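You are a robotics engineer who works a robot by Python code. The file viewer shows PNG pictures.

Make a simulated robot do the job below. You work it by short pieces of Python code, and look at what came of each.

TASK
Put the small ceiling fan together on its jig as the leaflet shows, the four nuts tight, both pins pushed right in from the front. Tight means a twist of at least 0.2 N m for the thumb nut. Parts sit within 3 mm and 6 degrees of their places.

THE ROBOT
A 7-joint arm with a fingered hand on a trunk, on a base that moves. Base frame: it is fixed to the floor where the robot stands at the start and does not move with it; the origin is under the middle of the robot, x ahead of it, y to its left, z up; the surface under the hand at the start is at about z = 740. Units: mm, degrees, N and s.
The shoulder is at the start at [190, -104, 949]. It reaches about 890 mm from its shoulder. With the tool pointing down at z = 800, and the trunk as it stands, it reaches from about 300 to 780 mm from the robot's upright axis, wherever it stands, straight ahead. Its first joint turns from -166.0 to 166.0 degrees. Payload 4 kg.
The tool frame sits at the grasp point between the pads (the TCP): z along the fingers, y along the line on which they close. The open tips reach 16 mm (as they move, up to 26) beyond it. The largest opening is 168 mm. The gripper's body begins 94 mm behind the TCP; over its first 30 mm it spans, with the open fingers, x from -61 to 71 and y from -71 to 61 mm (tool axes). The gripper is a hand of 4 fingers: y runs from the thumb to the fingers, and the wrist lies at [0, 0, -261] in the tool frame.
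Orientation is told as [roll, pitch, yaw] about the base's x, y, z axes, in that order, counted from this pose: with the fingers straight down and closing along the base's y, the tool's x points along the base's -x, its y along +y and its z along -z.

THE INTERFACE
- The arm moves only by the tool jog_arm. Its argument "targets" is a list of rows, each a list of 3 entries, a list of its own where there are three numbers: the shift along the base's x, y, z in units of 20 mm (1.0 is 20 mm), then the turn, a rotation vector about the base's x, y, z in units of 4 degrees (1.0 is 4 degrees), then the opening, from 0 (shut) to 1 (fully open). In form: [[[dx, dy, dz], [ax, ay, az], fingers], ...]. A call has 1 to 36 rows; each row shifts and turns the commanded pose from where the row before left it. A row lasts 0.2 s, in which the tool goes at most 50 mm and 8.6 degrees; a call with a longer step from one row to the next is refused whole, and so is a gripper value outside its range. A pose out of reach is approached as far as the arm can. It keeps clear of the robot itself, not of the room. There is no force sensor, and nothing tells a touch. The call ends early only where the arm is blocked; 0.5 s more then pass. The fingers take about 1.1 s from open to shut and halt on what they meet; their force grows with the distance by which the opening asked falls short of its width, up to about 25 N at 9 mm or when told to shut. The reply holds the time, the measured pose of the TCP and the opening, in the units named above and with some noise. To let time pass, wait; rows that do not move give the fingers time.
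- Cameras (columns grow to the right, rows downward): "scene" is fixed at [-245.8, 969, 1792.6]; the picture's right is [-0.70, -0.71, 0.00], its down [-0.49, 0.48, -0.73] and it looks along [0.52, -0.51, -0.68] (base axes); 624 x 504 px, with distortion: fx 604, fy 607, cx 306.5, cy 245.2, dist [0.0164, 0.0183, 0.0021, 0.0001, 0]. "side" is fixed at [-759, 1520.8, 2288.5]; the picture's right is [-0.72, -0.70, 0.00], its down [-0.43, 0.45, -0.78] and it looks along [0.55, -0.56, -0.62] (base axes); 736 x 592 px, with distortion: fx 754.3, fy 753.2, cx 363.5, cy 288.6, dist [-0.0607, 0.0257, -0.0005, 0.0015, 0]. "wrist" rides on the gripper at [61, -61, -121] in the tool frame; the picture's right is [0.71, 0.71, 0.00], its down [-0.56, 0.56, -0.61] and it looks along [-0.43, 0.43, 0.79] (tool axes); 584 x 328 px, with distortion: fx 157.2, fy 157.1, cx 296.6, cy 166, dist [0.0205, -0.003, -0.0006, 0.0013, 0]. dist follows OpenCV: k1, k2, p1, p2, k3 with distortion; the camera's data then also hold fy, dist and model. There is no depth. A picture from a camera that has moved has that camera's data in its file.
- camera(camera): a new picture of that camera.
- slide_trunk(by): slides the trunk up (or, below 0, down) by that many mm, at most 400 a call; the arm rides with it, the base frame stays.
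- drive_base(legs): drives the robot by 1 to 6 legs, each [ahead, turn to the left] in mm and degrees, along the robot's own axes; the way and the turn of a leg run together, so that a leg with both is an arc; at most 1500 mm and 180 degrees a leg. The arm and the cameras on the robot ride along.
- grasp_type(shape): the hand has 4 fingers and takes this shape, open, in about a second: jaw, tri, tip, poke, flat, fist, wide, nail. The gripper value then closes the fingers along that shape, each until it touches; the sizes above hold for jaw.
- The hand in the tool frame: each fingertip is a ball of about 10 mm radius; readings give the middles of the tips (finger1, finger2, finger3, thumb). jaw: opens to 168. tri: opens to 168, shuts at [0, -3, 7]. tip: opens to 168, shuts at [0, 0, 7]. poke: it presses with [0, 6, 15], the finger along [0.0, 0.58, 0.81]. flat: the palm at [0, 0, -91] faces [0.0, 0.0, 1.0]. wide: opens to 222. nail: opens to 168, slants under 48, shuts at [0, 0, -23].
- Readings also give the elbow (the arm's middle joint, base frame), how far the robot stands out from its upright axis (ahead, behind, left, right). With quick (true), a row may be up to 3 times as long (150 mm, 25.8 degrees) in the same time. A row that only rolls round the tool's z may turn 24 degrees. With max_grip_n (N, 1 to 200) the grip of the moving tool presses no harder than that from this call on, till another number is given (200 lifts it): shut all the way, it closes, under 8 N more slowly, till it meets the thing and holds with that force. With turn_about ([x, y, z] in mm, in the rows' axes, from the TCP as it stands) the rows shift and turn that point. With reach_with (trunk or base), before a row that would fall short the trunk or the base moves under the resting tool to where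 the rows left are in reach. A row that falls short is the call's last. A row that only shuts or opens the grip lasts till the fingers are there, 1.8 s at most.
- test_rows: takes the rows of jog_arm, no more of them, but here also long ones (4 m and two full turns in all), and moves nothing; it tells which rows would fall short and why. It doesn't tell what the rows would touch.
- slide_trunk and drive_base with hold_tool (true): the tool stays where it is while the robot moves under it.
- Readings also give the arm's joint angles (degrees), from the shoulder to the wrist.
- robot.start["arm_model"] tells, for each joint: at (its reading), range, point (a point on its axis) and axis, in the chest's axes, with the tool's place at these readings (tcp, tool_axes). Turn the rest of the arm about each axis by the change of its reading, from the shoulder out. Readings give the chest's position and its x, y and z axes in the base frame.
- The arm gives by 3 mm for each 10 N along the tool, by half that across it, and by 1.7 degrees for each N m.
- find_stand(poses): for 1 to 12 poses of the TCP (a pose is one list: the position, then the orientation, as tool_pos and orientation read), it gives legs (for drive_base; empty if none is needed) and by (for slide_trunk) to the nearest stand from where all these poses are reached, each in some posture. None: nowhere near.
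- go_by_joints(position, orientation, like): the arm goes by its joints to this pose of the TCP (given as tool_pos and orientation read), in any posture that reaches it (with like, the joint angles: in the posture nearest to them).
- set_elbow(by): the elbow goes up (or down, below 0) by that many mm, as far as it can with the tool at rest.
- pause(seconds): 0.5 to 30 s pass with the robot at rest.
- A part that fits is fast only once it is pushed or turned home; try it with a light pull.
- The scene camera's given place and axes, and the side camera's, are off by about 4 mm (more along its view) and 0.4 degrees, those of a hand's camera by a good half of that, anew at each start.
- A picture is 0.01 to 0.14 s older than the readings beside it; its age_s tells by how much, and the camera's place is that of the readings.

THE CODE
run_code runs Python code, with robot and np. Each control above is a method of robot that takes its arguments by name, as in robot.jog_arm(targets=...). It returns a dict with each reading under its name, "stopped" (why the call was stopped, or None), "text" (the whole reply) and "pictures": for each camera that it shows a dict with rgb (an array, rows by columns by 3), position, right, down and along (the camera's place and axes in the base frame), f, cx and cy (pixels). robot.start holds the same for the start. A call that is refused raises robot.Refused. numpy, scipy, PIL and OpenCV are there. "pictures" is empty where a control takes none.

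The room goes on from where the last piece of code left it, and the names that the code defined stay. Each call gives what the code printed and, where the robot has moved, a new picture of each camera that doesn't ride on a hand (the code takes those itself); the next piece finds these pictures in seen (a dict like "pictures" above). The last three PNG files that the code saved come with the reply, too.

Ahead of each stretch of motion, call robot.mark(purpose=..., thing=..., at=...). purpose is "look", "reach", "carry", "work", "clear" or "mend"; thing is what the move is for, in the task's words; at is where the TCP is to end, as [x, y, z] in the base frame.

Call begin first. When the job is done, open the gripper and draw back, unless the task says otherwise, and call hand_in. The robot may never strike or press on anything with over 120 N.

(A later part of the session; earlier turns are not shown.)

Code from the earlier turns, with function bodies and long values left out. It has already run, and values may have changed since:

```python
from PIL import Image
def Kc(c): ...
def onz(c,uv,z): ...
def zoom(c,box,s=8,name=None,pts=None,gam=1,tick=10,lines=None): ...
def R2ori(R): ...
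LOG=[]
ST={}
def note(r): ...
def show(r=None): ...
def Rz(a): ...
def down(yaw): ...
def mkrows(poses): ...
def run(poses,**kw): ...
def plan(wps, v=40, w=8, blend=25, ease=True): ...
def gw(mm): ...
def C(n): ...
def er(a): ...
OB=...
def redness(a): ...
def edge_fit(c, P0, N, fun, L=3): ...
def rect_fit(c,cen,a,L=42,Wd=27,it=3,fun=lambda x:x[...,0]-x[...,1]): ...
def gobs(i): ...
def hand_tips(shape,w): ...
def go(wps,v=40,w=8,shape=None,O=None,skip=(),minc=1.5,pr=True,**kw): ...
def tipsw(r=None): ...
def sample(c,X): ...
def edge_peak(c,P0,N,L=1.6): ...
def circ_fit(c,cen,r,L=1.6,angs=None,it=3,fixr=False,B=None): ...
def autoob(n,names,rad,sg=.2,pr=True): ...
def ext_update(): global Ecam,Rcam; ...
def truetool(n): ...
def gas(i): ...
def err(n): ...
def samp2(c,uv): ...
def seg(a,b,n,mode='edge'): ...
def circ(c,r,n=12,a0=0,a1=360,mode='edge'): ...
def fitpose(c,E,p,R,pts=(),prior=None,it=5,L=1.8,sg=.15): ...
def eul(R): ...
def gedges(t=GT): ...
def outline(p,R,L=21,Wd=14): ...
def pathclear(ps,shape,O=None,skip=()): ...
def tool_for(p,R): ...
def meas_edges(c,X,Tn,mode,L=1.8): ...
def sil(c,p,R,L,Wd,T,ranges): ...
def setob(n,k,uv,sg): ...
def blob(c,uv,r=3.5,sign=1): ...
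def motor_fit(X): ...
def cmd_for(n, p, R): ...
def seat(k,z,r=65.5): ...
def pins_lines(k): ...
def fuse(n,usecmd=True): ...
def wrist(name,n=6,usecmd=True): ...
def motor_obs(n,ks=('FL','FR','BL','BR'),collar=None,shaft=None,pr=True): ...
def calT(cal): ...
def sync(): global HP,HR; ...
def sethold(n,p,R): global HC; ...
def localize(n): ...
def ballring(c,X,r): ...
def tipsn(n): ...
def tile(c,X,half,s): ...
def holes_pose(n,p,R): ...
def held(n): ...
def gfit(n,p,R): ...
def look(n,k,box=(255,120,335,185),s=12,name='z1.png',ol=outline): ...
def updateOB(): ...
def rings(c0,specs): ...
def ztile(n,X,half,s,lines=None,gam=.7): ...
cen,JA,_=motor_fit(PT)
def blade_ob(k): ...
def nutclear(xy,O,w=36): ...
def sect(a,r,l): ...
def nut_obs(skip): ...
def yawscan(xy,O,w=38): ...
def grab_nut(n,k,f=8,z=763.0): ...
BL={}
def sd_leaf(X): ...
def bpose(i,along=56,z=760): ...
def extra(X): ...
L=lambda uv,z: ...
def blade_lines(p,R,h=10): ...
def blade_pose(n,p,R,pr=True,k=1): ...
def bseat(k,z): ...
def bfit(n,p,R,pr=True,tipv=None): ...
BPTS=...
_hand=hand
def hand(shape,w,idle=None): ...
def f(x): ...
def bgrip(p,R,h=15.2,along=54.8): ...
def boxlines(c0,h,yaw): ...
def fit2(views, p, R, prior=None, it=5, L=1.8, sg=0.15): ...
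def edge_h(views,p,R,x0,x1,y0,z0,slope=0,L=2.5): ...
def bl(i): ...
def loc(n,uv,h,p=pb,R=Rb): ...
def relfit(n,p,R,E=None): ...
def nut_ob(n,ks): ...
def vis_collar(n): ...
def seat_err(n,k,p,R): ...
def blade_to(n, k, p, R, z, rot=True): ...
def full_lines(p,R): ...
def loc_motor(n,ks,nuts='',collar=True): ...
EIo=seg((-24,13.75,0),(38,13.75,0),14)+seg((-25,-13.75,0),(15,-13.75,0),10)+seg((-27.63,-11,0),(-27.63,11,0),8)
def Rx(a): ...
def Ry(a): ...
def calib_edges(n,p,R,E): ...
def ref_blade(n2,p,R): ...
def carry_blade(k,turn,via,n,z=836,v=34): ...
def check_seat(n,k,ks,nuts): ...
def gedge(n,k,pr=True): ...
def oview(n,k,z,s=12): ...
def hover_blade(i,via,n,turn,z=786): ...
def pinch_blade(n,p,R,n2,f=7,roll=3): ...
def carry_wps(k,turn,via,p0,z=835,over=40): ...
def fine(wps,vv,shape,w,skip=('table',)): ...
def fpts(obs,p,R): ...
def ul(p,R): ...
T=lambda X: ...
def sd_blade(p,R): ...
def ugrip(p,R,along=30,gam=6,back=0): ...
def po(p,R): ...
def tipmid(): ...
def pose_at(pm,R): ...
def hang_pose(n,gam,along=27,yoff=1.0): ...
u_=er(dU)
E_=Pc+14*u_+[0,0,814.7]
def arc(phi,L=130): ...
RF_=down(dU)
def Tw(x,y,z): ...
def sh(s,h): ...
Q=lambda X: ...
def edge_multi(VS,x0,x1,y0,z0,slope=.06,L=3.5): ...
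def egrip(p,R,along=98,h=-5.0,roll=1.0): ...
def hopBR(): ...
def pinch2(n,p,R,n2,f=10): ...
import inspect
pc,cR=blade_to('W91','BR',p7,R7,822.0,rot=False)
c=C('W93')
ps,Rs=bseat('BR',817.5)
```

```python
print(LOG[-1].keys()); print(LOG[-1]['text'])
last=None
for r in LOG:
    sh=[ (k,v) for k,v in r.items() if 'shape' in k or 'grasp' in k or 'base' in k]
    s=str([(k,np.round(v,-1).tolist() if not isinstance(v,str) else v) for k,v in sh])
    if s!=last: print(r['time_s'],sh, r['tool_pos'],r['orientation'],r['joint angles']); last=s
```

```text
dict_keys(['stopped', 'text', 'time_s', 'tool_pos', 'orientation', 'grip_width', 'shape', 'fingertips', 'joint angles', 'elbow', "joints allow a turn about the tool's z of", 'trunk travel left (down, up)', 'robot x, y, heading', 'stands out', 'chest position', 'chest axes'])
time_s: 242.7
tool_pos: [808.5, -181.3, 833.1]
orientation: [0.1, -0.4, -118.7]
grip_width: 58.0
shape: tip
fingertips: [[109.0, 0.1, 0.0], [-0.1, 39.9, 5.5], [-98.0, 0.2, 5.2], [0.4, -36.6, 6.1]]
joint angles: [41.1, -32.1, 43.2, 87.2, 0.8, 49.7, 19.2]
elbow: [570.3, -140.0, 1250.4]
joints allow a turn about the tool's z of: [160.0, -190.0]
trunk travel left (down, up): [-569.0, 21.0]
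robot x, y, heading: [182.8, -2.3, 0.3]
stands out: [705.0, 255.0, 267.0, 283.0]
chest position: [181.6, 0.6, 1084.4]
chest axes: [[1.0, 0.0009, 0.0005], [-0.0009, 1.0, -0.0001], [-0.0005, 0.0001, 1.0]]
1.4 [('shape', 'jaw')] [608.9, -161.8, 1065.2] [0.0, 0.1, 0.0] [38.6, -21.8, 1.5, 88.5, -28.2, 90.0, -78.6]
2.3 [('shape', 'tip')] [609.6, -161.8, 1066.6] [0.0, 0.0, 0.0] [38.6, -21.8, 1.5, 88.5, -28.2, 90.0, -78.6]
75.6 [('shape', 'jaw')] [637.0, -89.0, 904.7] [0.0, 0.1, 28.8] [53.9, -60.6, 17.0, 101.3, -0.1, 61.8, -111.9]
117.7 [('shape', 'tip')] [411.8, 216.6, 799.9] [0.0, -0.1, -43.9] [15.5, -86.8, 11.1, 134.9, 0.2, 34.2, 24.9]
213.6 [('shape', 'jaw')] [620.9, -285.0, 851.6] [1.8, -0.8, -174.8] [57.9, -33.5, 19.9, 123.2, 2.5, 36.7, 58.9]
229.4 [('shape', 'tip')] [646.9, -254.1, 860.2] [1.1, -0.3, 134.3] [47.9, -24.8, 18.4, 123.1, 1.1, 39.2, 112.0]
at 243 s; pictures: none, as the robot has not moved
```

```python
for r in LOG:
    if r['time_s']>110:
        print(r['time_s'],r['shape'],r['robot x, y, heading'],r['tool_pos'],r['orientation'],r['grip_width'],r['joint angles'][-1],r['chest position'][2])
print(BL); print(robot.start.keys()); print(robot.start['arm_model'])
```

```text
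112.7 jaw [104.8, -1.2, 0.1] [761.5, -9.5, 860.5] [1.4, -0.3, 16.7] 0.0 -94.9 1029.1
115.6 jaw [104.8, -1.2, 0.1] [408.0, 215.6, 857.7] [0.1, -0.3, -43.9] 69.0 25.5 1029.1
116.8 jaw [104.8, -1.2, 0.1] [411.9, 216.8, 799.6] [0.0, -0.1, -43.9] 69.0 24.9 1025.7
117.7 tip [104.8, -1.2, 0.1] [411.8, 216.6, 799.9] [0.0, -0.1, -43.9] 167.9 24.9 1025.7
119.9 tip [104.8, -1.2, 0.1] [411.8, 215.6, 777.9] [-0.2, -0.1, -42.5] 64.3 23.5 1025.9
120.7 tip [104.8, -1.2, 0.1] [411.7, 215.4, 777.7] [-0.2, -0.1, -42.5] 73.3 23.5 1025.9
121.5 tip [104.8, -1.2, 0.1] [412.3, 216.5, 776.9] [-0.3, -0.1, -42.5] 70.5 23.7 1026.0
122.2 tip [104.8, -1.2, 0.1] [412.3, 217.0, 776.8] [-0.2, -0.1, -42.5] 58.0 23.8 1025.8
123.2 tip [104.8, -1.2, 0.1] [412.3, 217.0, 776.7] [-0.2, -0.1, -42.5] 57.7 23.8 1025.9
124.2 tip [104.8, -1.2, 0.1] [410.5, 218.9, 787.1] [-0.1, -0.1, -42.5] 57.2 24.2 1025.9
126.2 tip [104.8, -1.2, 0.1] [410.5, 218.9, 787.6] [-0.2, -0.1, -42.5] 57.2 24.2 1025.9
130.7 tip [104.8, -1.2, 0.1] [759.1, -13.7, 861.6] [1.6, 1.0, -27.7] 57.1 -50.4 1029.8
131.4 tip [104.8, -1.2, 0.1] [758.8, -12.1, 850.8] [1.9, 0.8, -27.9] 57.1 -50.1 1029.8
132.8 tip [104.8, -1.2, 0.1] [759.1, -12.0, 843.8] [2.0, 1.1, -27.8] 53.9 -50.1 1029.8
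134.2 tip [104.8, -1.2, 0.1] [758.4, -10.9, 842.5] [2.1, 1.2, -27.7] 66.8 -49.8 1029.8
135.1 tip [104.8, -1.2, 0.1] [758.1, -10.6, 861.0] [2.1, 1.2, -27.7] 71.4 -49.5 1029.8
136.4 tip [104.8, -1.2, 0.1] [754.8, -20.0, 856.4] [0.2, -0.1, -28.3] 27.6 -52.6 1029.8
138.2 tip [104.8, -1.2, 0.1] [754.0, -19.7, 846.5] [0.1, -0.1, -28.3] 0.0 -52.7 1029.8
139.1 tip [104.8, -1.2, 0.1] [753.9, -19.9, 844.7] [0.2, -0.2, -28.3] 0.0 -52.6 1029.9
143.5 tip [104.8, -1.2, 0.1] [385.5, 426.2, 784.1] [-0.2, 0.1, -73.2] 69.2 65.0 1026.6
144.8 tip [104.8, -1.2, 0.1] [386.4, 423.3, 761.6] [-0.1, 2.9, -73.2] 69.3 64.9 1026.7
145.6 tip [104.8, -1.2, 0.1] [386.4, 423.4, 761.7] [-0.2, 2.9, -73.2] 56.1 64.9 1026.6
146.4 tip [104.8, -1.2, 0.1] [386.4, 423.4, 761.5] [-0.2, 2.9, -73.2] 57.6 64.9 1026.6
151.5 tip [104.8, -1.2, 0.1] [588.1, -61.4, 853.6] [-0.1, 2.6, 61.7] 40.8 -140.3 1026.6
156.5 tip [104.8, -1.2, 0.1] [386.8, 425.4, 761.8] [-0.1, 3.0, -73.3] 69.6 65.2 1030.6
157.3 tip [104.8, -1.2, 0.1] [386.8, 425.4, 761.7] [-0.1, 2.9, -73.5] 58.1 65.2 1030.5
158.5 tip [104.8, -1.2, 0.1] [386.8, 425.4, 761.4] [0.0, 3.0, -73.3] 58.8 65.2 1030.5
159.5 tip [104.8, -1.2, 0.1] [387.5, 425.2, 772.4] [0.1, 2.8, -73.5] 58.6 65.1 1030.5
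160.5 tip [104.8, -1.2, 0.1] [387.2, 425.0, 772.1] [0.0, 2.8, -73.5] 58.6 65.2 1030.5
165.7 tip [104.8, -1.2, 0.1] [587.7, -62.7, 851.3] [0.0, 3.0, 61.6] 57.4 -139.8 1029.3
167.4 tip [104.8, -1.2, 0.1] [587.1, -61.6, 843.8] [0.1, 3.0, 61.6] 47.2 -139.4 1029.3
168.4 tip [104.8, -1.2, 0.1] [588.9, -61.1, 844.3] [-0.3, 2.9, 61.6] 38.9 -139.5 1028.1
173.3 tip [104.8, -1.2, 0.1] [365.1, 526.2, 784.4] [0.1, 2.8, -73.2] 68.2 68.0 1030.5
174.5 tip [104.8, -1.2, 0.1] [364.7, 525.1, 762.2] [-0.5, 3.0, -73.4] 68.4 68.1 1030.6
175.3 tip [104.8, -1.2, 0.1] [364.6, 525.4, 762.2] [-0.4, 3.1, -73.2] 57.6 68.1 1030.4
176.6 tip [104.8, -1.2, 0.1] [364.5, 525.5, 761.9] [-0.2, 3.2, -73.3] 57.9 68.2 1030.5
177.6 tip [104.8, -1.2, 0.1] [365.3, 526.2, 771.2] [-0.6, 3.0, -73.3] 57.5 68.2 1030.5
182.7 tip [104.8, -1.2, 0.1] [808.2, -180.8, 850.8] [-0.2, 2.9, -118.4] 43.2 23.3 1029.4
185.0 tip [182.9, -2.3, 0.2] [808.7, -180.6, 851.0] [-0.2, 2.8, -118.3] 40.9 21.8 1031.0
186.3 tip [182.8, -2.3, 0.3] [810.4, -182.1, 850.9] [-0.3, 2.8, -118.2] 40.9 20.9 1086.6
189.3 tip [182.8, -2.3, 0.3] [822.4, -100.8, 831.0] [14.2, -15.1, 175.3] 45.9 65.8 1085.8
190.6 tip [182.8, -2.3, 0.3] [822.0, -103.5, 803.7] [14.4, -14.8, 175.7] 45.9 69.6 1085.8
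190.9 tip [182.8, -2.3, 0.3] [822.0, -103.5, 803.6] [14.4, -14.7, 175.6] 45.9 69.7 1085.8
192.6 tip [182.8, -2.3, 0.3] [821.6, -104.5, 803.1] [14.4, -14.7, 175.6] 25.3 70.0 1085.8
193.9 tip [182.8, -2.3, 0.3] [821.7, -104.5, 803.1] [14.3, -14.7, 175.6] 25.3 70.0 1085.8
195.9 tip [182.8, -2.3, 0.2] [816.3, -105.9, 849.1] [5.3, -10.5, 171.8] 25.2 89.3 1086.0
198.1 tip [182.8, -2.3, 0.3] [826.8, -115.5, 962.5] [0.2, -0.5, 172.1] 25.2 93.8 1086.0
202.4 tip [182.9, -2.3, 0.3] [558.1, -361.4, 973.3] [0.7, -4.8, -129.3] 25.2 -0.8 1085.7
204.0 tip [182.8, -2.3, 0.3] [577.5, -338.9, 977.6] [0.1, -1.6, -129.9] 25.2 5.5 1085.3
207.7 tip [182.8, -2.3, 0.3] [661.4, -234.8, 837.2] [0.0, -0.2, -129.7] 25.1 23.0 1085.2
209.0 tip [182.8, -2.3, 0.2] [666.4, -228.1, 830.6] [0.0, -0.3, -129.7] 25.1 24.0 1084.9
210.4 tip [182.8, -2.3, 0.3] [666.4, -228.1, 830.6] [0.0, -0.3, -129.7] 41.5 24.0 1084.9
212.7 tip [182.8, -2.3, 0.3] [620.8, -285.3, 851.4] [1.6, -0.6, -174.9] 128.6 58.9 1084.9
213.6 jaw [182.8, -2.3, 0.3] [620.9, -285.0, 851.6] [1.8, -0.8, -174.8] 168.0 58.9 1084.9
215.4 jaw [182.8, -2.3, 0.3] [620.3, -286.7, 819.5] [1.8, -0.8, -174.8] 125.8 58.7 1084.9
216.0 jaw [182.8, -2.3, 0.3] [623.8, -283.3, 818.9] [1.8, -0.9, -174.8] 126.7 59.3 1084.9
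218.4 jaw [182.8, -2.3, 0.3] [623.3, -283.2, 819.1] [1.8, -1.0, -174.9] 82.9 59.3 1084.9
219.4 jaw [182.8, -2.3, 0.3] [623.7, -283.4, 818.9] [1.7, -0.9, -174.7] 48.8 59.3 1084.9
220.9 jaw [182.8, -2.3, 0.2] [620.7, -274.9, 819.8] [1.9, -0.7, -176.9] 31.0 62.3 1084.9
226.3 jaw [182.8, -2.3, 0.3] [620.7, -275.1, 819.8] [1.8, -0.8, -177.1] 125.6 62.5 1084.9
228.5 jaw [182.8, -2.3, 0.3] [647.3, -254.0, 860.3] [1.2, -0.3, 133.9] 141.7 112.2 1085.0
229.4 tip [182.8, -2.3, 0.3] [646.9, -254.1, 860.2] [1.1, -0.3, 134.3] 168.2 112.0 1085.0
232.0 tip [182.8, -2.3, 0.3] [645.9, -255.0, 848.5] [1.1, -0.3, 134.3] 70.9 111.9 1085.0
233.4 tip [182.8, -2.3, 0.2] [647.9, -254.5, 831.8] [1.2, -0.1, 134.8] 69.6 111.4 1085.1
234.2 tip [182.8, -2.3, 0.3] [648.2, -253.5, 831.9] [1.1, -0.1, 134.8] 56.3 111.4 1085.0
235.5 tip [182.8, -2.3, 0.3] [647.7, -253.4, 830.1] [1.2, -0.1, 134.8] 58.2 111.4 1085.0
236.4 tip [182.8, -2.3, 0.2] [646.7, -254.4, 841.1] [1.0, -0.3, 134.7] 58.0 111.3 1085.0
240.6 tip [182.8, -2.3, 0.3] [808.2, -182.2, 848.4] [-0.1, -0.5, -118.7] 58.0 19.0 1085.5
242.1 tip [182.8, -2.3, 0.2] [809.3, -180.0, 834.2] [-0.1, -0.6, -118.7] 58.0 19.2 1085.5
242.7 tip [182.8, -2.3, 0.3] [808.5, -181.3, 833.1] [0.1, -0.4, -118.7] 58.0 19.2 1084.4
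{1: (array([366.46, 308.12, 745.6 ]), np.float64(11.970280927466183)), 2: (array([333.64, 410.68, 745.6 ]), np.float64(16.70653704456234)), 3: (array([312.5 , 511.58, 745.6 ]), np.float64(16.594406652606388)), 4: (array([281.3 , 615.46, 745.6 ]), np.float64(16.61330122755133))}
dict_keys(['stopped', 'text', 'time_s', 'tool_pos', 'orientation', 'grip_width', 'shape', 'fingertips', 'joint angles', 'elbow', 'trunk travel left (down, up)', 'robot x, y, heading', 'stands out', 'chest position', 'chest axes', 'pictures', 'arm_model'])
{'at': [38.58, -21.75, 1.5, 88.51, -28.22, 89.99, -78.6], 'range': [[-164.0, 164.0], [-135.0, 135.0], [-84.0, 118.0], [2.0, 147.0], [-84.0, 84.0], [-115.0, 115.0], [-172.0, 172.0]], 'point': [[60.0, 0.0, -159.7], [189.8, -103.5, -79.7], [189.8, -103.5, 0.1], [230.7, -115.9, 261.3], [433.2, -177.1, 297.2], [506.6, -162.3, 297.2], [506.6, -162.3, 227.2]], 'axis': [[0.0, 0.0, -1.0], [0.0, 0.0, -1.0], [0.2894, 0.9572, 0.0], [0.2894, 0.9572, 0.0], [-0.0001, 0.0, -1.0], [-0.1975, 0.9803, 0.0001], [0.0, 0.0001, -1.0]], 'slides': [False, False, False, False, False, False, False], 'tcp': [506.6, -162.3, 36.4], 'tool_axes': [[-1.0, 0.0001, 0.0], [0.0001, 1.0, 0.0001], [0.0, 0.0001, -1.0]]}
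at 243 s; pictures: none, as the robot has not moved
```

```python
ST['obj']=None; ST['held']=None
p0=ST['cp'].copy()
robot.mark(purpose='clear',thing='blade',at=[790.,-150.,930.])
run([(p0+[0,0,2.5],ST['cR'],gw(66))],max_grip_n=10)
run([(p0+[0,0,2.5],ST['cR'],gw(72))])
show()
OB['bladeBR']=blade_ob('BR')
print(OB.keys())
wps=[(p0+[0,0,30],None,gw(80)),(np.array([745.,-120,925]),12,gw(120))]
print(fine(wps,[14,36],'tip',100))
go(wps,v=[14,36],w=8); wrist('W94')
c=C('W94'); Image.fromarray(zoom(c,(0,0,584,328),2,gam=.7,tick=50)).save('a.png')
```

```text
t 244.4 pos [812.0, -182.7, 833.1] ori [0.3, -0.3, -118.8] w 72.5 stop None
   q [41.0, -31.8, 43.3, 86.7, 0.8, 49.9, 19.2] tips [[123.0, 0.5, -12.1], [0.9, 46.9, 7.3], [-122.4, 0.4, -11.9], [-0.5, -44.3, 6.4]] trunk [-569.0, 21.0]
   cmd [ 809.03 -180.48  832.57] [  -0.27   -0.16 -118.57] meas-cmd [ 2.97 -2.22  0.53]
dict_keys(['table', 'tray', 'shackle', 'block', 'motor', 'collar', 'shaft', 'post0', 'stud0', 'post1', 'stud1', 'post2', 'stud2', 'post3', 'stud3', 'arm0', 'arm1', 'arm2', 'arm3', 'cupU', 'cupL', 'rod', 'leaflet', 'wallB', 'wallR', 'bladeBL', 'bladeFL', 'frame', 'sillR', 'bladeBR'])
{'stud3': -5.7, 'shaft': 9.0}
t 246.3 pos [745.3, -121.1, 924.1] ori [-0.2, -0.3, -106.5] w 118.4 stop None
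   q [45.3, -45.2, 21.4, 102.9, 0.4, 56.0, 16.1] tips [[124.5, -0.1, -12.6], [-0.3, 68.9, 6.2], [-124.4, 0.8, -12.9], [0.3, -68.5, 7.6]] trunk [-569.0, 21.0]
   cmd [ 745. -120.  925.] [  -0.27   -0.16 -106.57] meas-cmd [ 0.3 -1.1 -0.9]
at 246 s; pictures: scene, side, a.png
```

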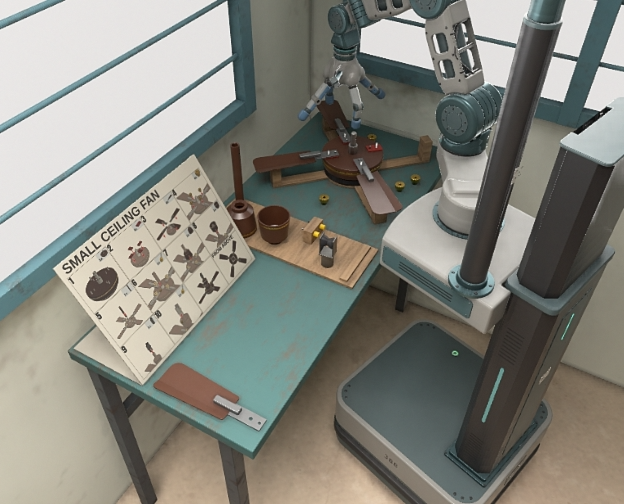

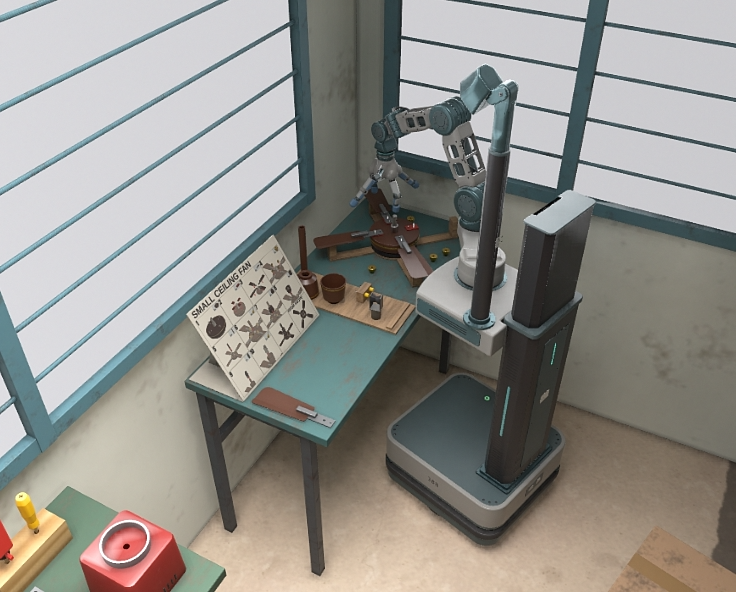

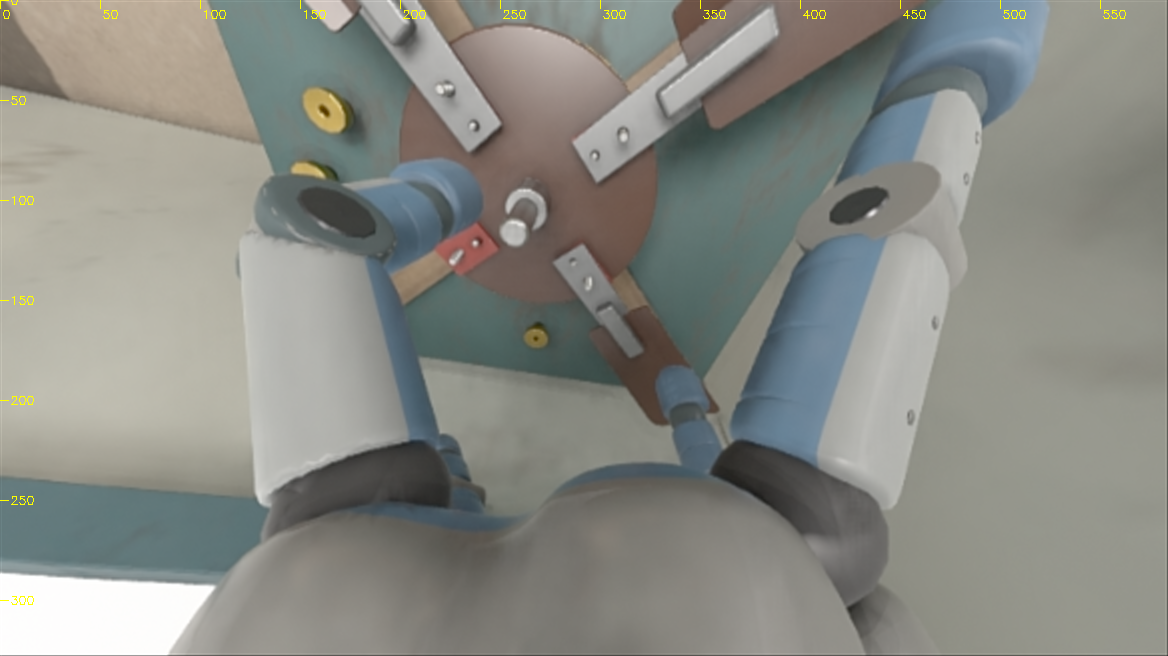

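```python
pb,Rb=bl(4); pg=pb+Rb@[68,0,0]
robot.mark(purpose='reach',thing='blade',at=[float(pg[0]),float(pg[1]),760.])
note(robot.grasp_type(shape='nail')); ST['g']=1.0; show()
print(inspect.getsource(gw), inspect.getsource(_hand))
wps=[(np.array([530.,200,945]),62,gw(60)),(np.array([385.,540,905]),52,gw(26)),(np.r_[pg[:2],812],down(16.61),None)]
print(fine(wps,[45,45,30],'tip',60))
ps=plan(wps,[45,45,30],8.3); print(len(ps)); print(robot.test_rows(targets=mkrows(ps))['text'])
```

```text
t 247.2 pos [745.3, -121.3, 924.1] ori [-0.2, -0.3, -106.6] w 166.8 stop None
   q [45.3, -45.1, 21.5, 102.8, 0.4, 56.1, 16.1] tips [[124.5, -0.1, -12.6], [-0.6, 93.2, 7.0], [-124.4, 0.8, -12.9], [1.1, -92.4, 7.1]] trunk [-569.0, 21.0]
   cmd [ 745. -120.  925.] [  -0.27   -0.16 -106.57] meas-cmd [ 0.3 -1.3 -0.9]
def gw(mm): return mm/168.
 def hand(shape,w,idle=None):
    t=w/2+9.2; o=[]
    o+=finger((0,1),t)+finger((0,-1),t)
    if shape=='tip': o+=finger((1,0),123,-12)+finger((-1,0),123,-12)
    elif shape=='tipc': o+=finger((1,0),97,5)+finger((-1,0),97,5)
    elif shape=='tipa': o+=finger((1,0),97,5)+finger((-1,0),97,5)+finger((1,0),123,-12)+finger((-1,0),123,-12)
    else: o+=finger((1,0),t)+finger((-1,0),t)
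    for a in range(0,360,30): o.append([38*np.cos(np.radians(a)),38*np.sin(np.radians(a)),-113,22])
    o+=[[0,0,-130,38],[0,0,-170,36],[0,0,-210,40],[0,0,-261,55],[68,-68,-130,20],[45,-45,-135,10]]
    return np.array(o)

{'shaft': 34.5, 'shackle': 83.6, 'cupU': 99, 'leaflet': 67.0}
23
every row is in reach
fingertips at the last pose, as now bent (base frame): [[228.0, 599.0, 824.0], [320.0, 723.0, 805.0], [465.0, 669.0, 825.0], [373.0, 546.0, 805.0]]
at 247 s; pictures: scene, side
```

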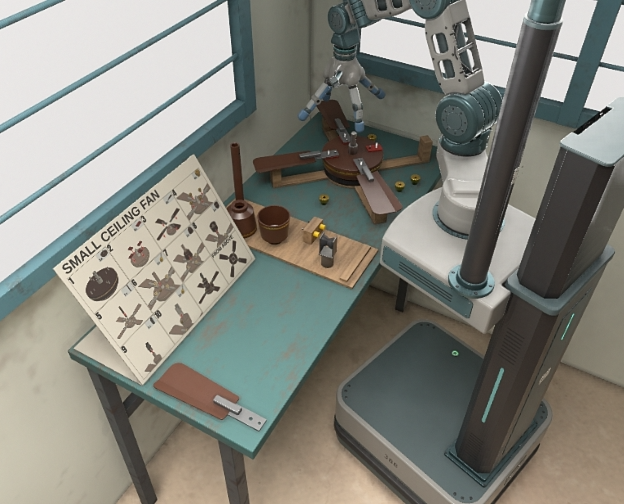

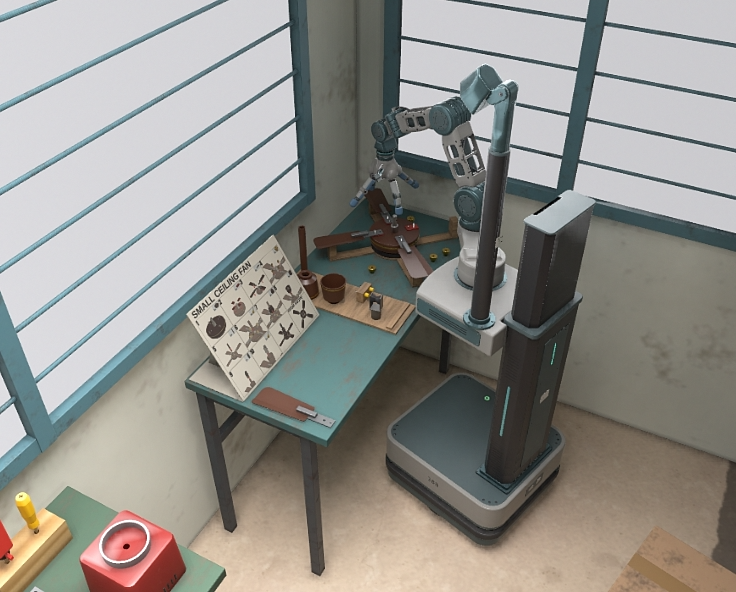

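```python
go(wps,v=[45,45,30],w=8.3); wrist('W95')
c=C('W95'); Image.fromarray(zoom(c,(130,20,530,260),3,gam=.7,tick=50)).save('a.png')
```

```text
t 252.3 pos [346.5, 634.1, 809.5] ori [0.3, -0.3, 16.7] w 25.7 stop None
   q [-43.0, -49.2, 63.1, 54.6, 0.6, 62.1, -15.0] tips [[124.5, 0.5, -12.4], [-0.2, 23.9, -22.7], [-123.7, 0.0, -13.3], [-0.2, -22.9, -22.8]] trunk [-569.0, 21.0]
   cmd [346.47 634.9  812.  ] [ 0.    0.   16.61] meas-cmd [ 0.03 -0.8  -2.5 ]
at 252 s; pictures: scene, side, a.png
```

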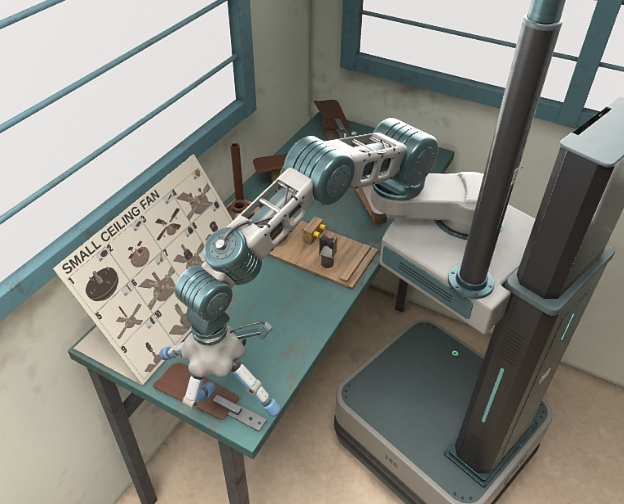

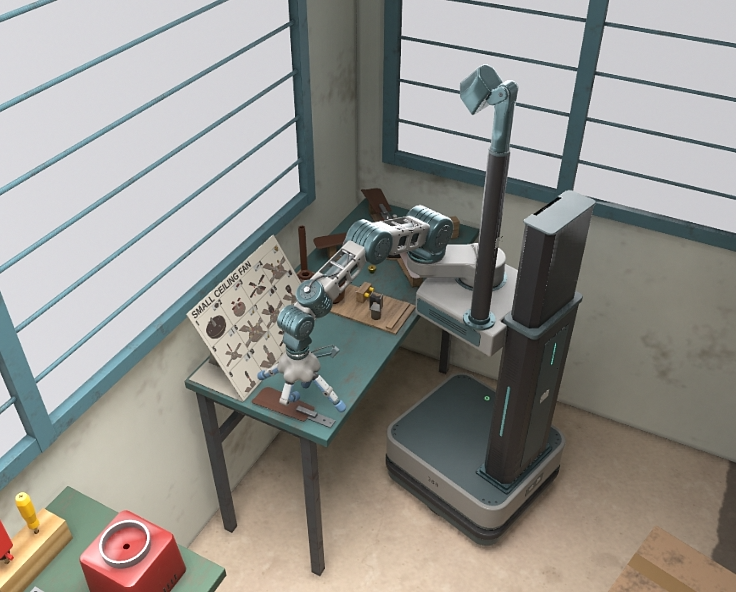

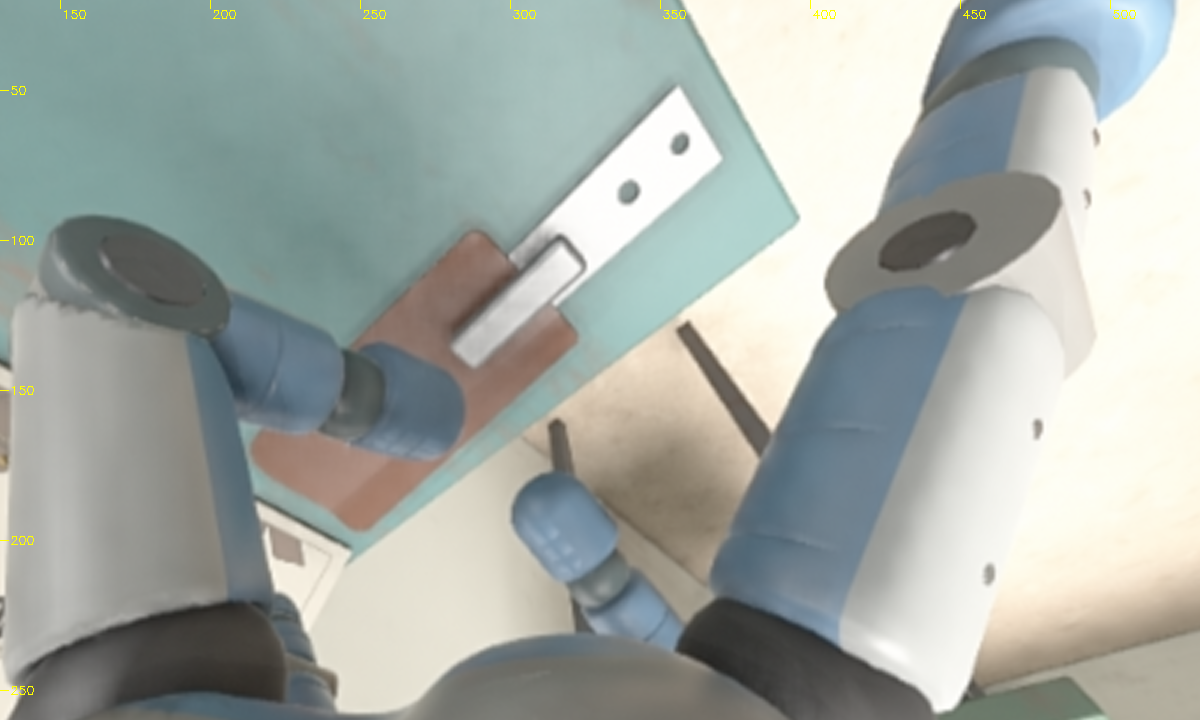

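```python
c=C('W95'); pb,Rb=bl(4)
p4,R4,rs,sd=fit2([(c,EIo+circ((-20,0,0),3.08,12)+seg((30,-7,10),(80,-7,10),10),1)],pb,Rb,L=3.5,prior=lambda pp,RR:np.r_[(pp[2]-745.9)/.02,eul(RR)[:2]/.02]); print('blade',p4,eul(R4),rs,'err',err('W95'))
for uv in [(359,-30+0),(360,20),(378,57),(396,92),(330,143),(290,172)]:
    X=onz(c,uv,742.3); print(uv,R4.T@(X-p4),T(X))
zoom(c,(200,20,420,220),5,lines=full_lines(p4,R4),gam=1.,name='a.png')
print(E_,u_,R2ori(RF_)); print(BPTS.shape)
```

```text
blade [281.65 613.95 745.9 ] [ 0.    0.   16.28] 0.4238250524940345 err [ 0.12 -0.29 -1.14]
(c, uv, z)
(359, -30) [-53.94 -52.6   -3.6 ] [-243.3  772.2  742.3]
(360, 20) [-40.7  -27.73  -3.6 ] [-229.9  797.   742.3]
(378, 57) [-39.76   7.77  -3.6 ] [-228.7  832.5  742.3]
(396, 92) [-39.16  51.18  -3.6 ] [-227.8  875.9  742.3]
(330, 143) [50.31 52.39 -3.6 ] [-138.4  876.5  742.3]
(290, 172) [126.21  50.63  -3.6 ] [-62.5 874.2 742.3]
[ 581.44 -334.05  814.7 ] [-0.64 -0.77  0.  ] [   0.      0.   -129.44]
(95, 4)
at 252 s; pictures: a.png
```

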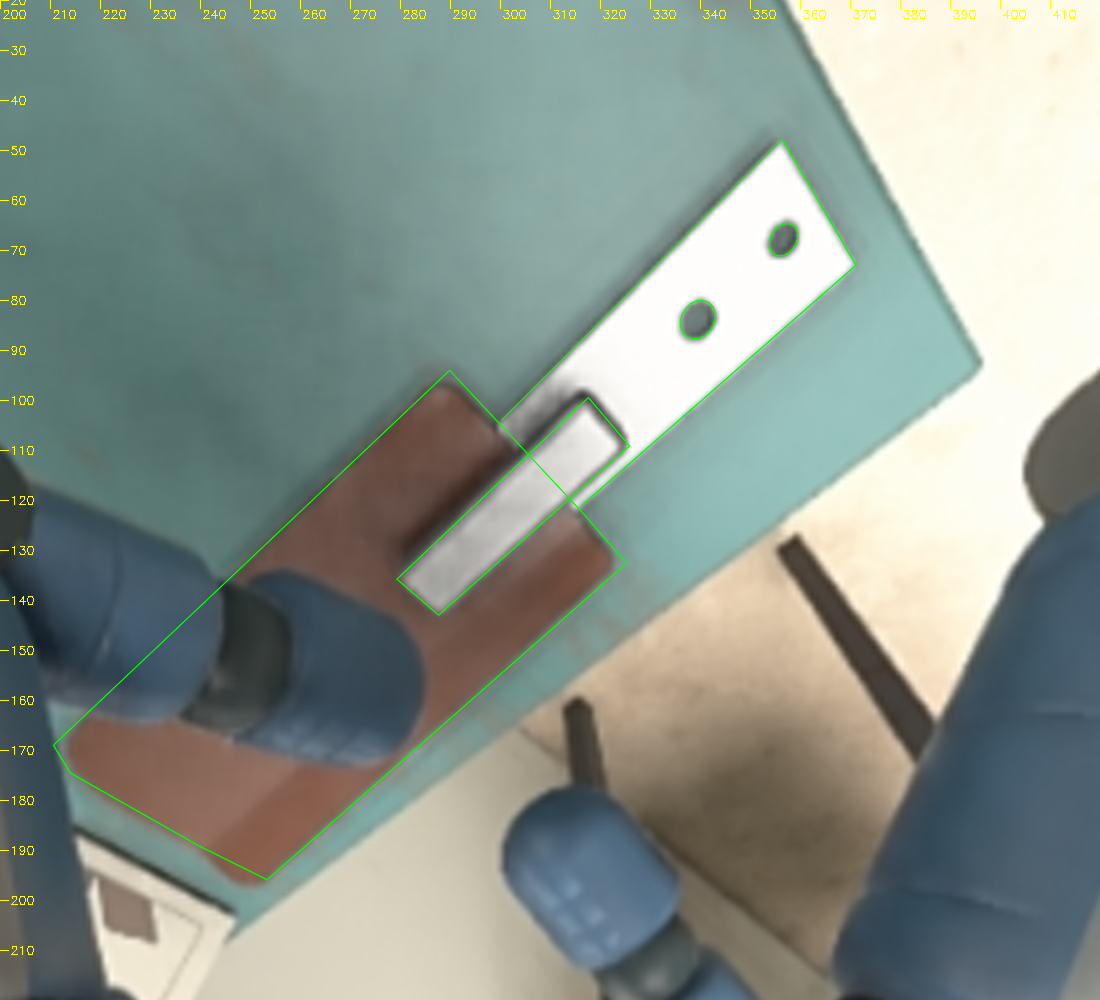

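```python
note(robot.grasp_type(shape='tip')); ST['g']=1.0
d4=R4[:,0].copy(); yaw4=eul(R4)[2]
Rg=R4@Ry(-1)@down(0); pg=p4+R4@[52,0,9.0]-Rg@[0,0,6.5]
print(pg, Rg@[-100,0,0])
robot.mark(purpose='reach',thing='blade',at=[float(x) for x in pg])
pc=pg-np.array([0.1,-0.5,-1.7])
go([(pc+[0,0,24],Rg,gw(60)),(pc+[0,0,8],None,gw(30)),(pc,None,gw(26))],v=[9,8,4]); wrist('W96')
c=C('W96'); print(err('W96'),(tipsn('W96')-p4)@R4)
zoom(c,(200,40,440,220),5,lines=full_lines(p4,R4),gam=1.,name='a.png')
```

```text
[331.45 628.5  761.4 ] [95.98 28.02  1.74]
t 255.6 pos [329.7, 628.8, 761.8] ori [0.0, -1.3, 16.0] w 28.2 stop None
   q [-43.7, -50.8, 67.4, 56.2, 2.1, 56.1, -13.3] tips [[124.5, 0.5, -12.4], [-0.6, 27.4, 8.7], [-123.7, 0.0, -13.3], [0.2, -24.3, 7.4]] trunk [-569.0, 21.0]
   cmd [331.35 629.   763.1 ] [ 0.   -1.   16.28] meas-cmd [-1.65 -0.2  -1.3 ]
[-0.85  0.04 -0.68] [[-73.61   1.73  26.26]
 [ 52.01  28.17   7.79]
 [174.52   0.39  32.45]
 [ 51.   -23.52   9.15]]
at 256 s; pictures: scene, side, a.png
```

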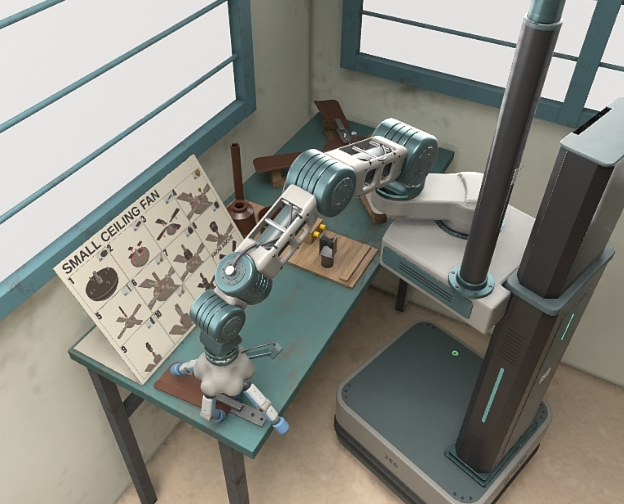

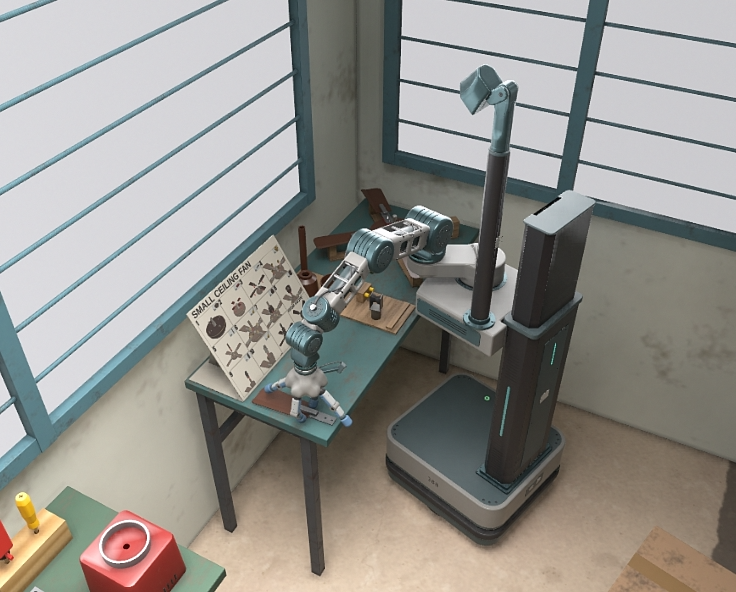

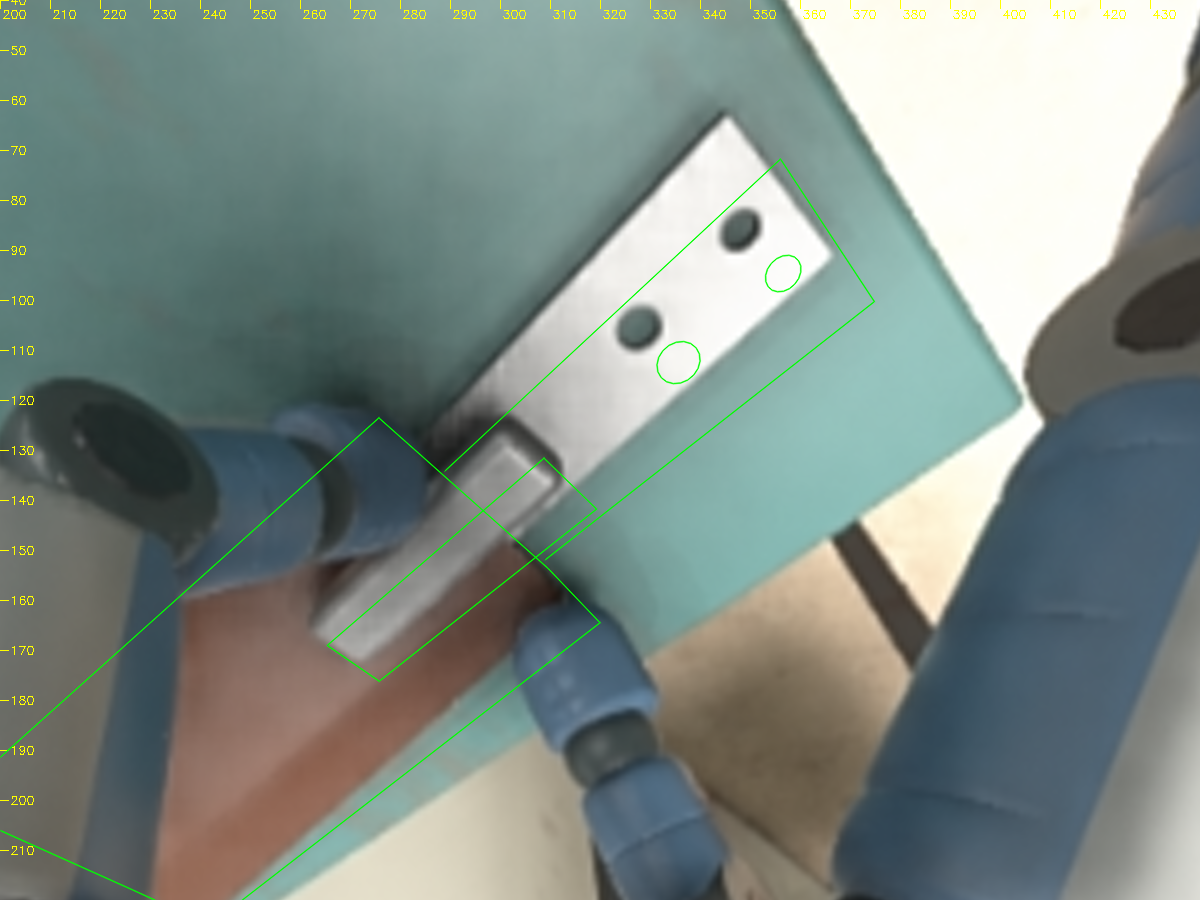

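```python
a=onz(c,(327.8,105.5),745.9); b=onz(c,(348.2,85.8),745.9); yw=np.degrees(np.arctan2(*(a-b)[1::-1])); print(a,b,np.linalg.norm(a-b),yw)
E4=EIo+circ((-20,0,0),3.08,12)+seg((30,-7,10),(80,-7,10),10)
p5,R5,rs,sd=fit2([(c,E4,1)],a,Rz(yw),L=2.5,prior=lambda pp,RR:np.r_[(pp[2]-745.9)/.5,eul(RR)[:2]/2]); print('blade',p5,eul(R5),rs,sd)
print((tipsn('W96')-p5)@R5)
for uv in [(360,48),(380,80),(404,121),(350,157)]:
    X=onz(c,uv,742.3); print(uv,R5.T@(X-p5),T(X))
zoom(c,(200,40,440,220),5,lines=full_lines(p5,R5),gam=1.,name='a.png');
```

```text
[285.3  605.34 745.9 ] [266.31 599.   745.9 ] 20.025725666194205 18.47518648618547
blade [285.62 605.37 746.44] [-3.23  1.18 19.29] 0.40456958653297787 [0.1  0.17 0.53 0.52 0.63 0.22]
[[-74.84  13.63  24.99]
 [ 52.34  34.29  10.28]
 [172.69  -1.37  35.45]
 [ 48.59 -17.27   8.65]]
(360, 48) [-39.76 -11.48  -5.61] [-226.9  801.5  742.3]
(380, 80) [-38.82  16.59  -4.01] [-227.3  829.6  742.3]
(404, 121) [-36.05  62.27  -1.37] [-226.6  875.4  742.3]
(350, 157) [19.71 59.85 -0.36] [-170.8  875.6  742.3]
at 256 s; pictures: a.png
```

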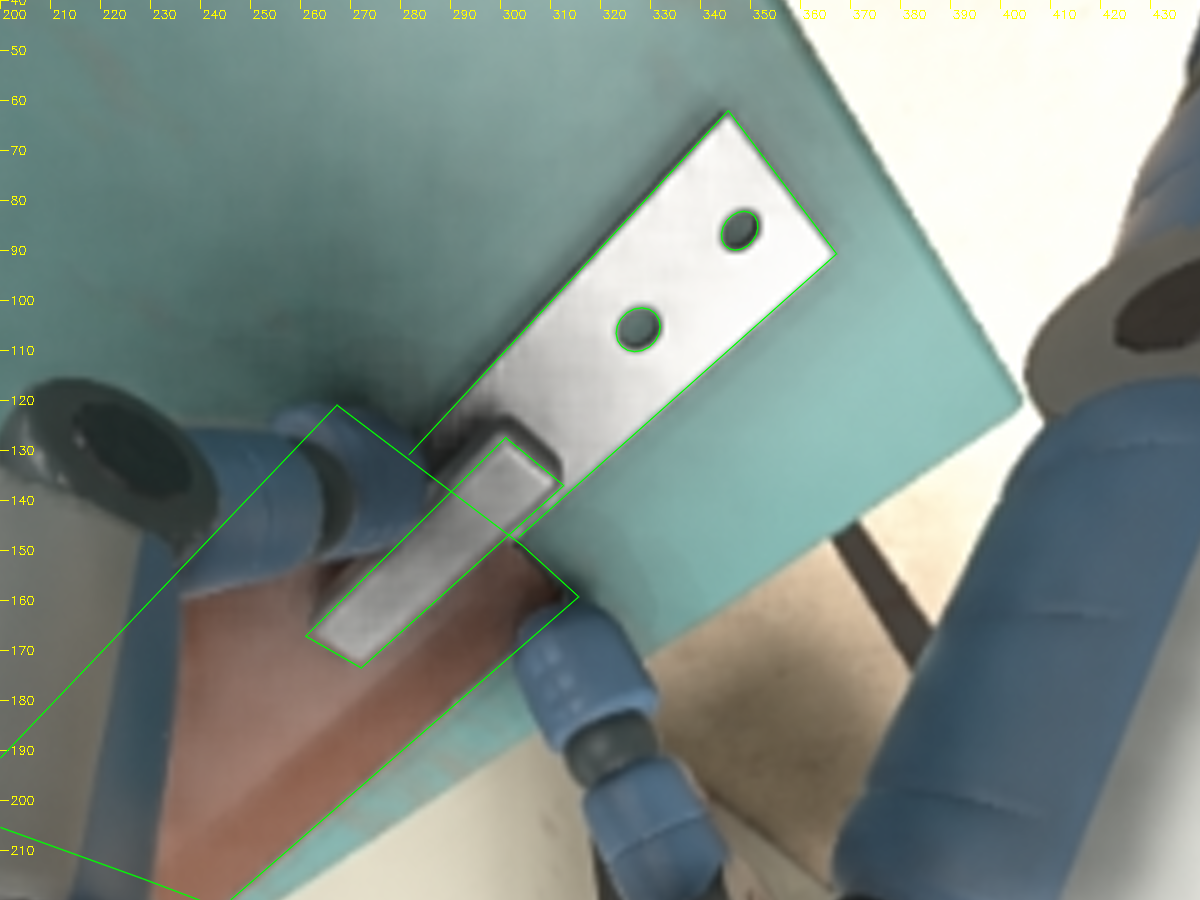

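```python
pc=ST['cp']-79*er(JA)+[0,0,0.6]
robot.mark(purpose='work',thing='blade',at=[float(x) for x in pc])
go([(pc,None,None)],v=14); wrist('W97')
c=C('W97')
p6,R6,rs,sd=fit2([(c,E4,1)],p5-79*er(JA),R5,L=3.5,prior=lambda pp,RR:np.r_[(pp[2]-745.9)/.5,eul(RR)[:2]/2]); print('blade',p6,eul(R6),rs,sd)
print((tipsn('W97')-p6)@R6)
zoom(c,(200,40,440,220),5,lines=full_lines(p6,R6),gam=1.,name='a.png');
```

```text
t 257.5 pos [254.5, 605.7, 762.5] ori [-0.1, -1.2, 16.4] w 25.5 stop None
   q [-42.6, -60.9, 65.0, 61.4, 2.1, 53.5, -4.5] tips [[112.0, 0.3, -3.3], [-0.5, 20.2, 4.6], [-111.8, 0.0, -2.8], [0.1, -21.2, 6.0]] trunk [-569.0, 21.0]
   cmd [255.67 606.35 763.7 ] [ 0.   -1.   16.28] meas-cmd [-1.17 -0.65 -1.2 ]
blade [209.45 583.82 745.39] [-16.11   0.48  19.53] 1.5916627801834715 [0.19 0.26 0.82 0.68 0.92 0.4 ]
[[-61.59   6.91  20.46]
 [ 52.01  21.37  19.89]
 [161.77  -6.79  22.91]
 [ 49.19 -17.93   7.08]]
at 258 s; pictures: scene, side, a.png
```

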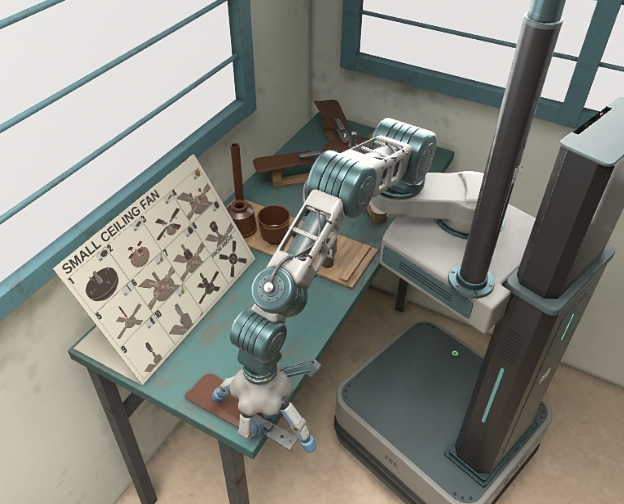

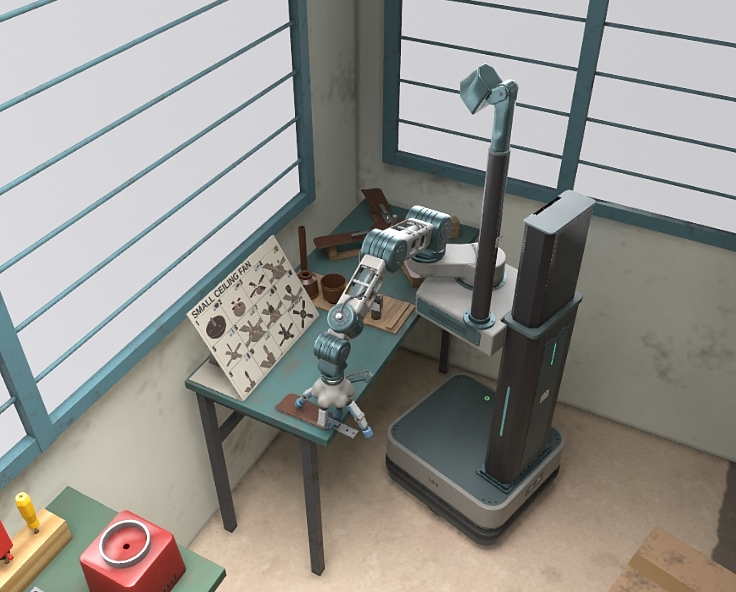

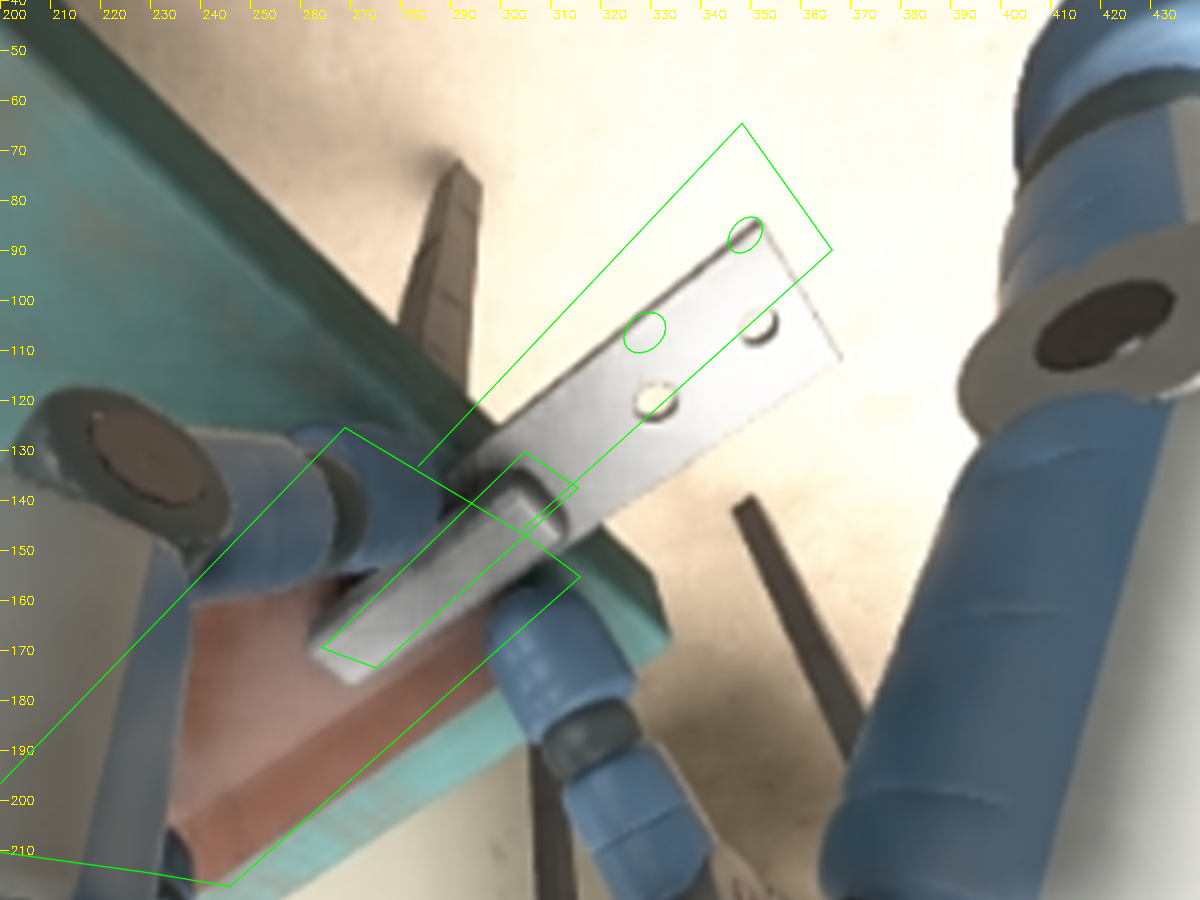

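```python
a=onz(c,(331.2,120.2),745.9); b=onz(c,(351.8,105.2),745.9); yw=np.degrees(np.arctan2(*(a-b)[1::-1])); print(a,b,np.linalg.norm(a-b),yw)
E5=circ((-20,0,0),3.08,12)+circ((0,0,0),3.5,12)+seg((30,-7,10),(80,-7,10),10)+seg((55,7,10),(80,7,10),6)+seg((84.5,-5,10),(84.5,5,10),4)
p6,R6,rs,sd=fit2([(c,E5,1)],a,Rz(yw),L=2.0,prior=lambda pp,RR:np.r_[((pp+RR@[50,0,0])[2]-745.9)/.3,eul(RR)[:2]/2]); print('blade',p6,eul(R6),rs,sd)
print((tipsn('W97')-p6)@R6)
for uv in [(220,70),(260,109),(290,137),(334,168),(300,190)]:
    X=onz(c,uv,742.3); print(uv,R6.T@(X-p6),T(X))
zoom(c,(200,40,440,220),5,lines=full_lines(p6,R6)+[np.array([Tw(-229,y,742.3) for y in range(700,877,8)])],gam=1.3,name='a.png');
```

```text
[211.87 595.73 745.9 ] [192.5  591.57 745.9 ] 19.813242568394923 12.12113347932639
blade [211.87 597.14 742.74] [-4.79 -1.21 11.94] 0.503999954668337 [0.1  0.32 0.69 1.   0.59 0.3 ]
[[-67.2  -10.28  21.54]
 [ 43.41  18.89  16.11]
 [155.95   6.83  22.53]
 [ 46.04 -22.17  11.22]]
(220, 70) [ 42.89 -86.04  -8.57] [-225.   738.6  742.3]
(260, 109) [ 41.83 -47.68  -5.33] [-222.9  777.1  742.3]
(290, 137) [ 39.94 -10.83  -2.2 ] [-221.8  814.1  742.3]
(334, 168) [27.99 50.17  3.17] [-228.6  876.1  742.3]
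(300, 190) [80.88 54.1   2.37] [-175.6  875.6  742.3]
at 258 s; pictures: a.png
```

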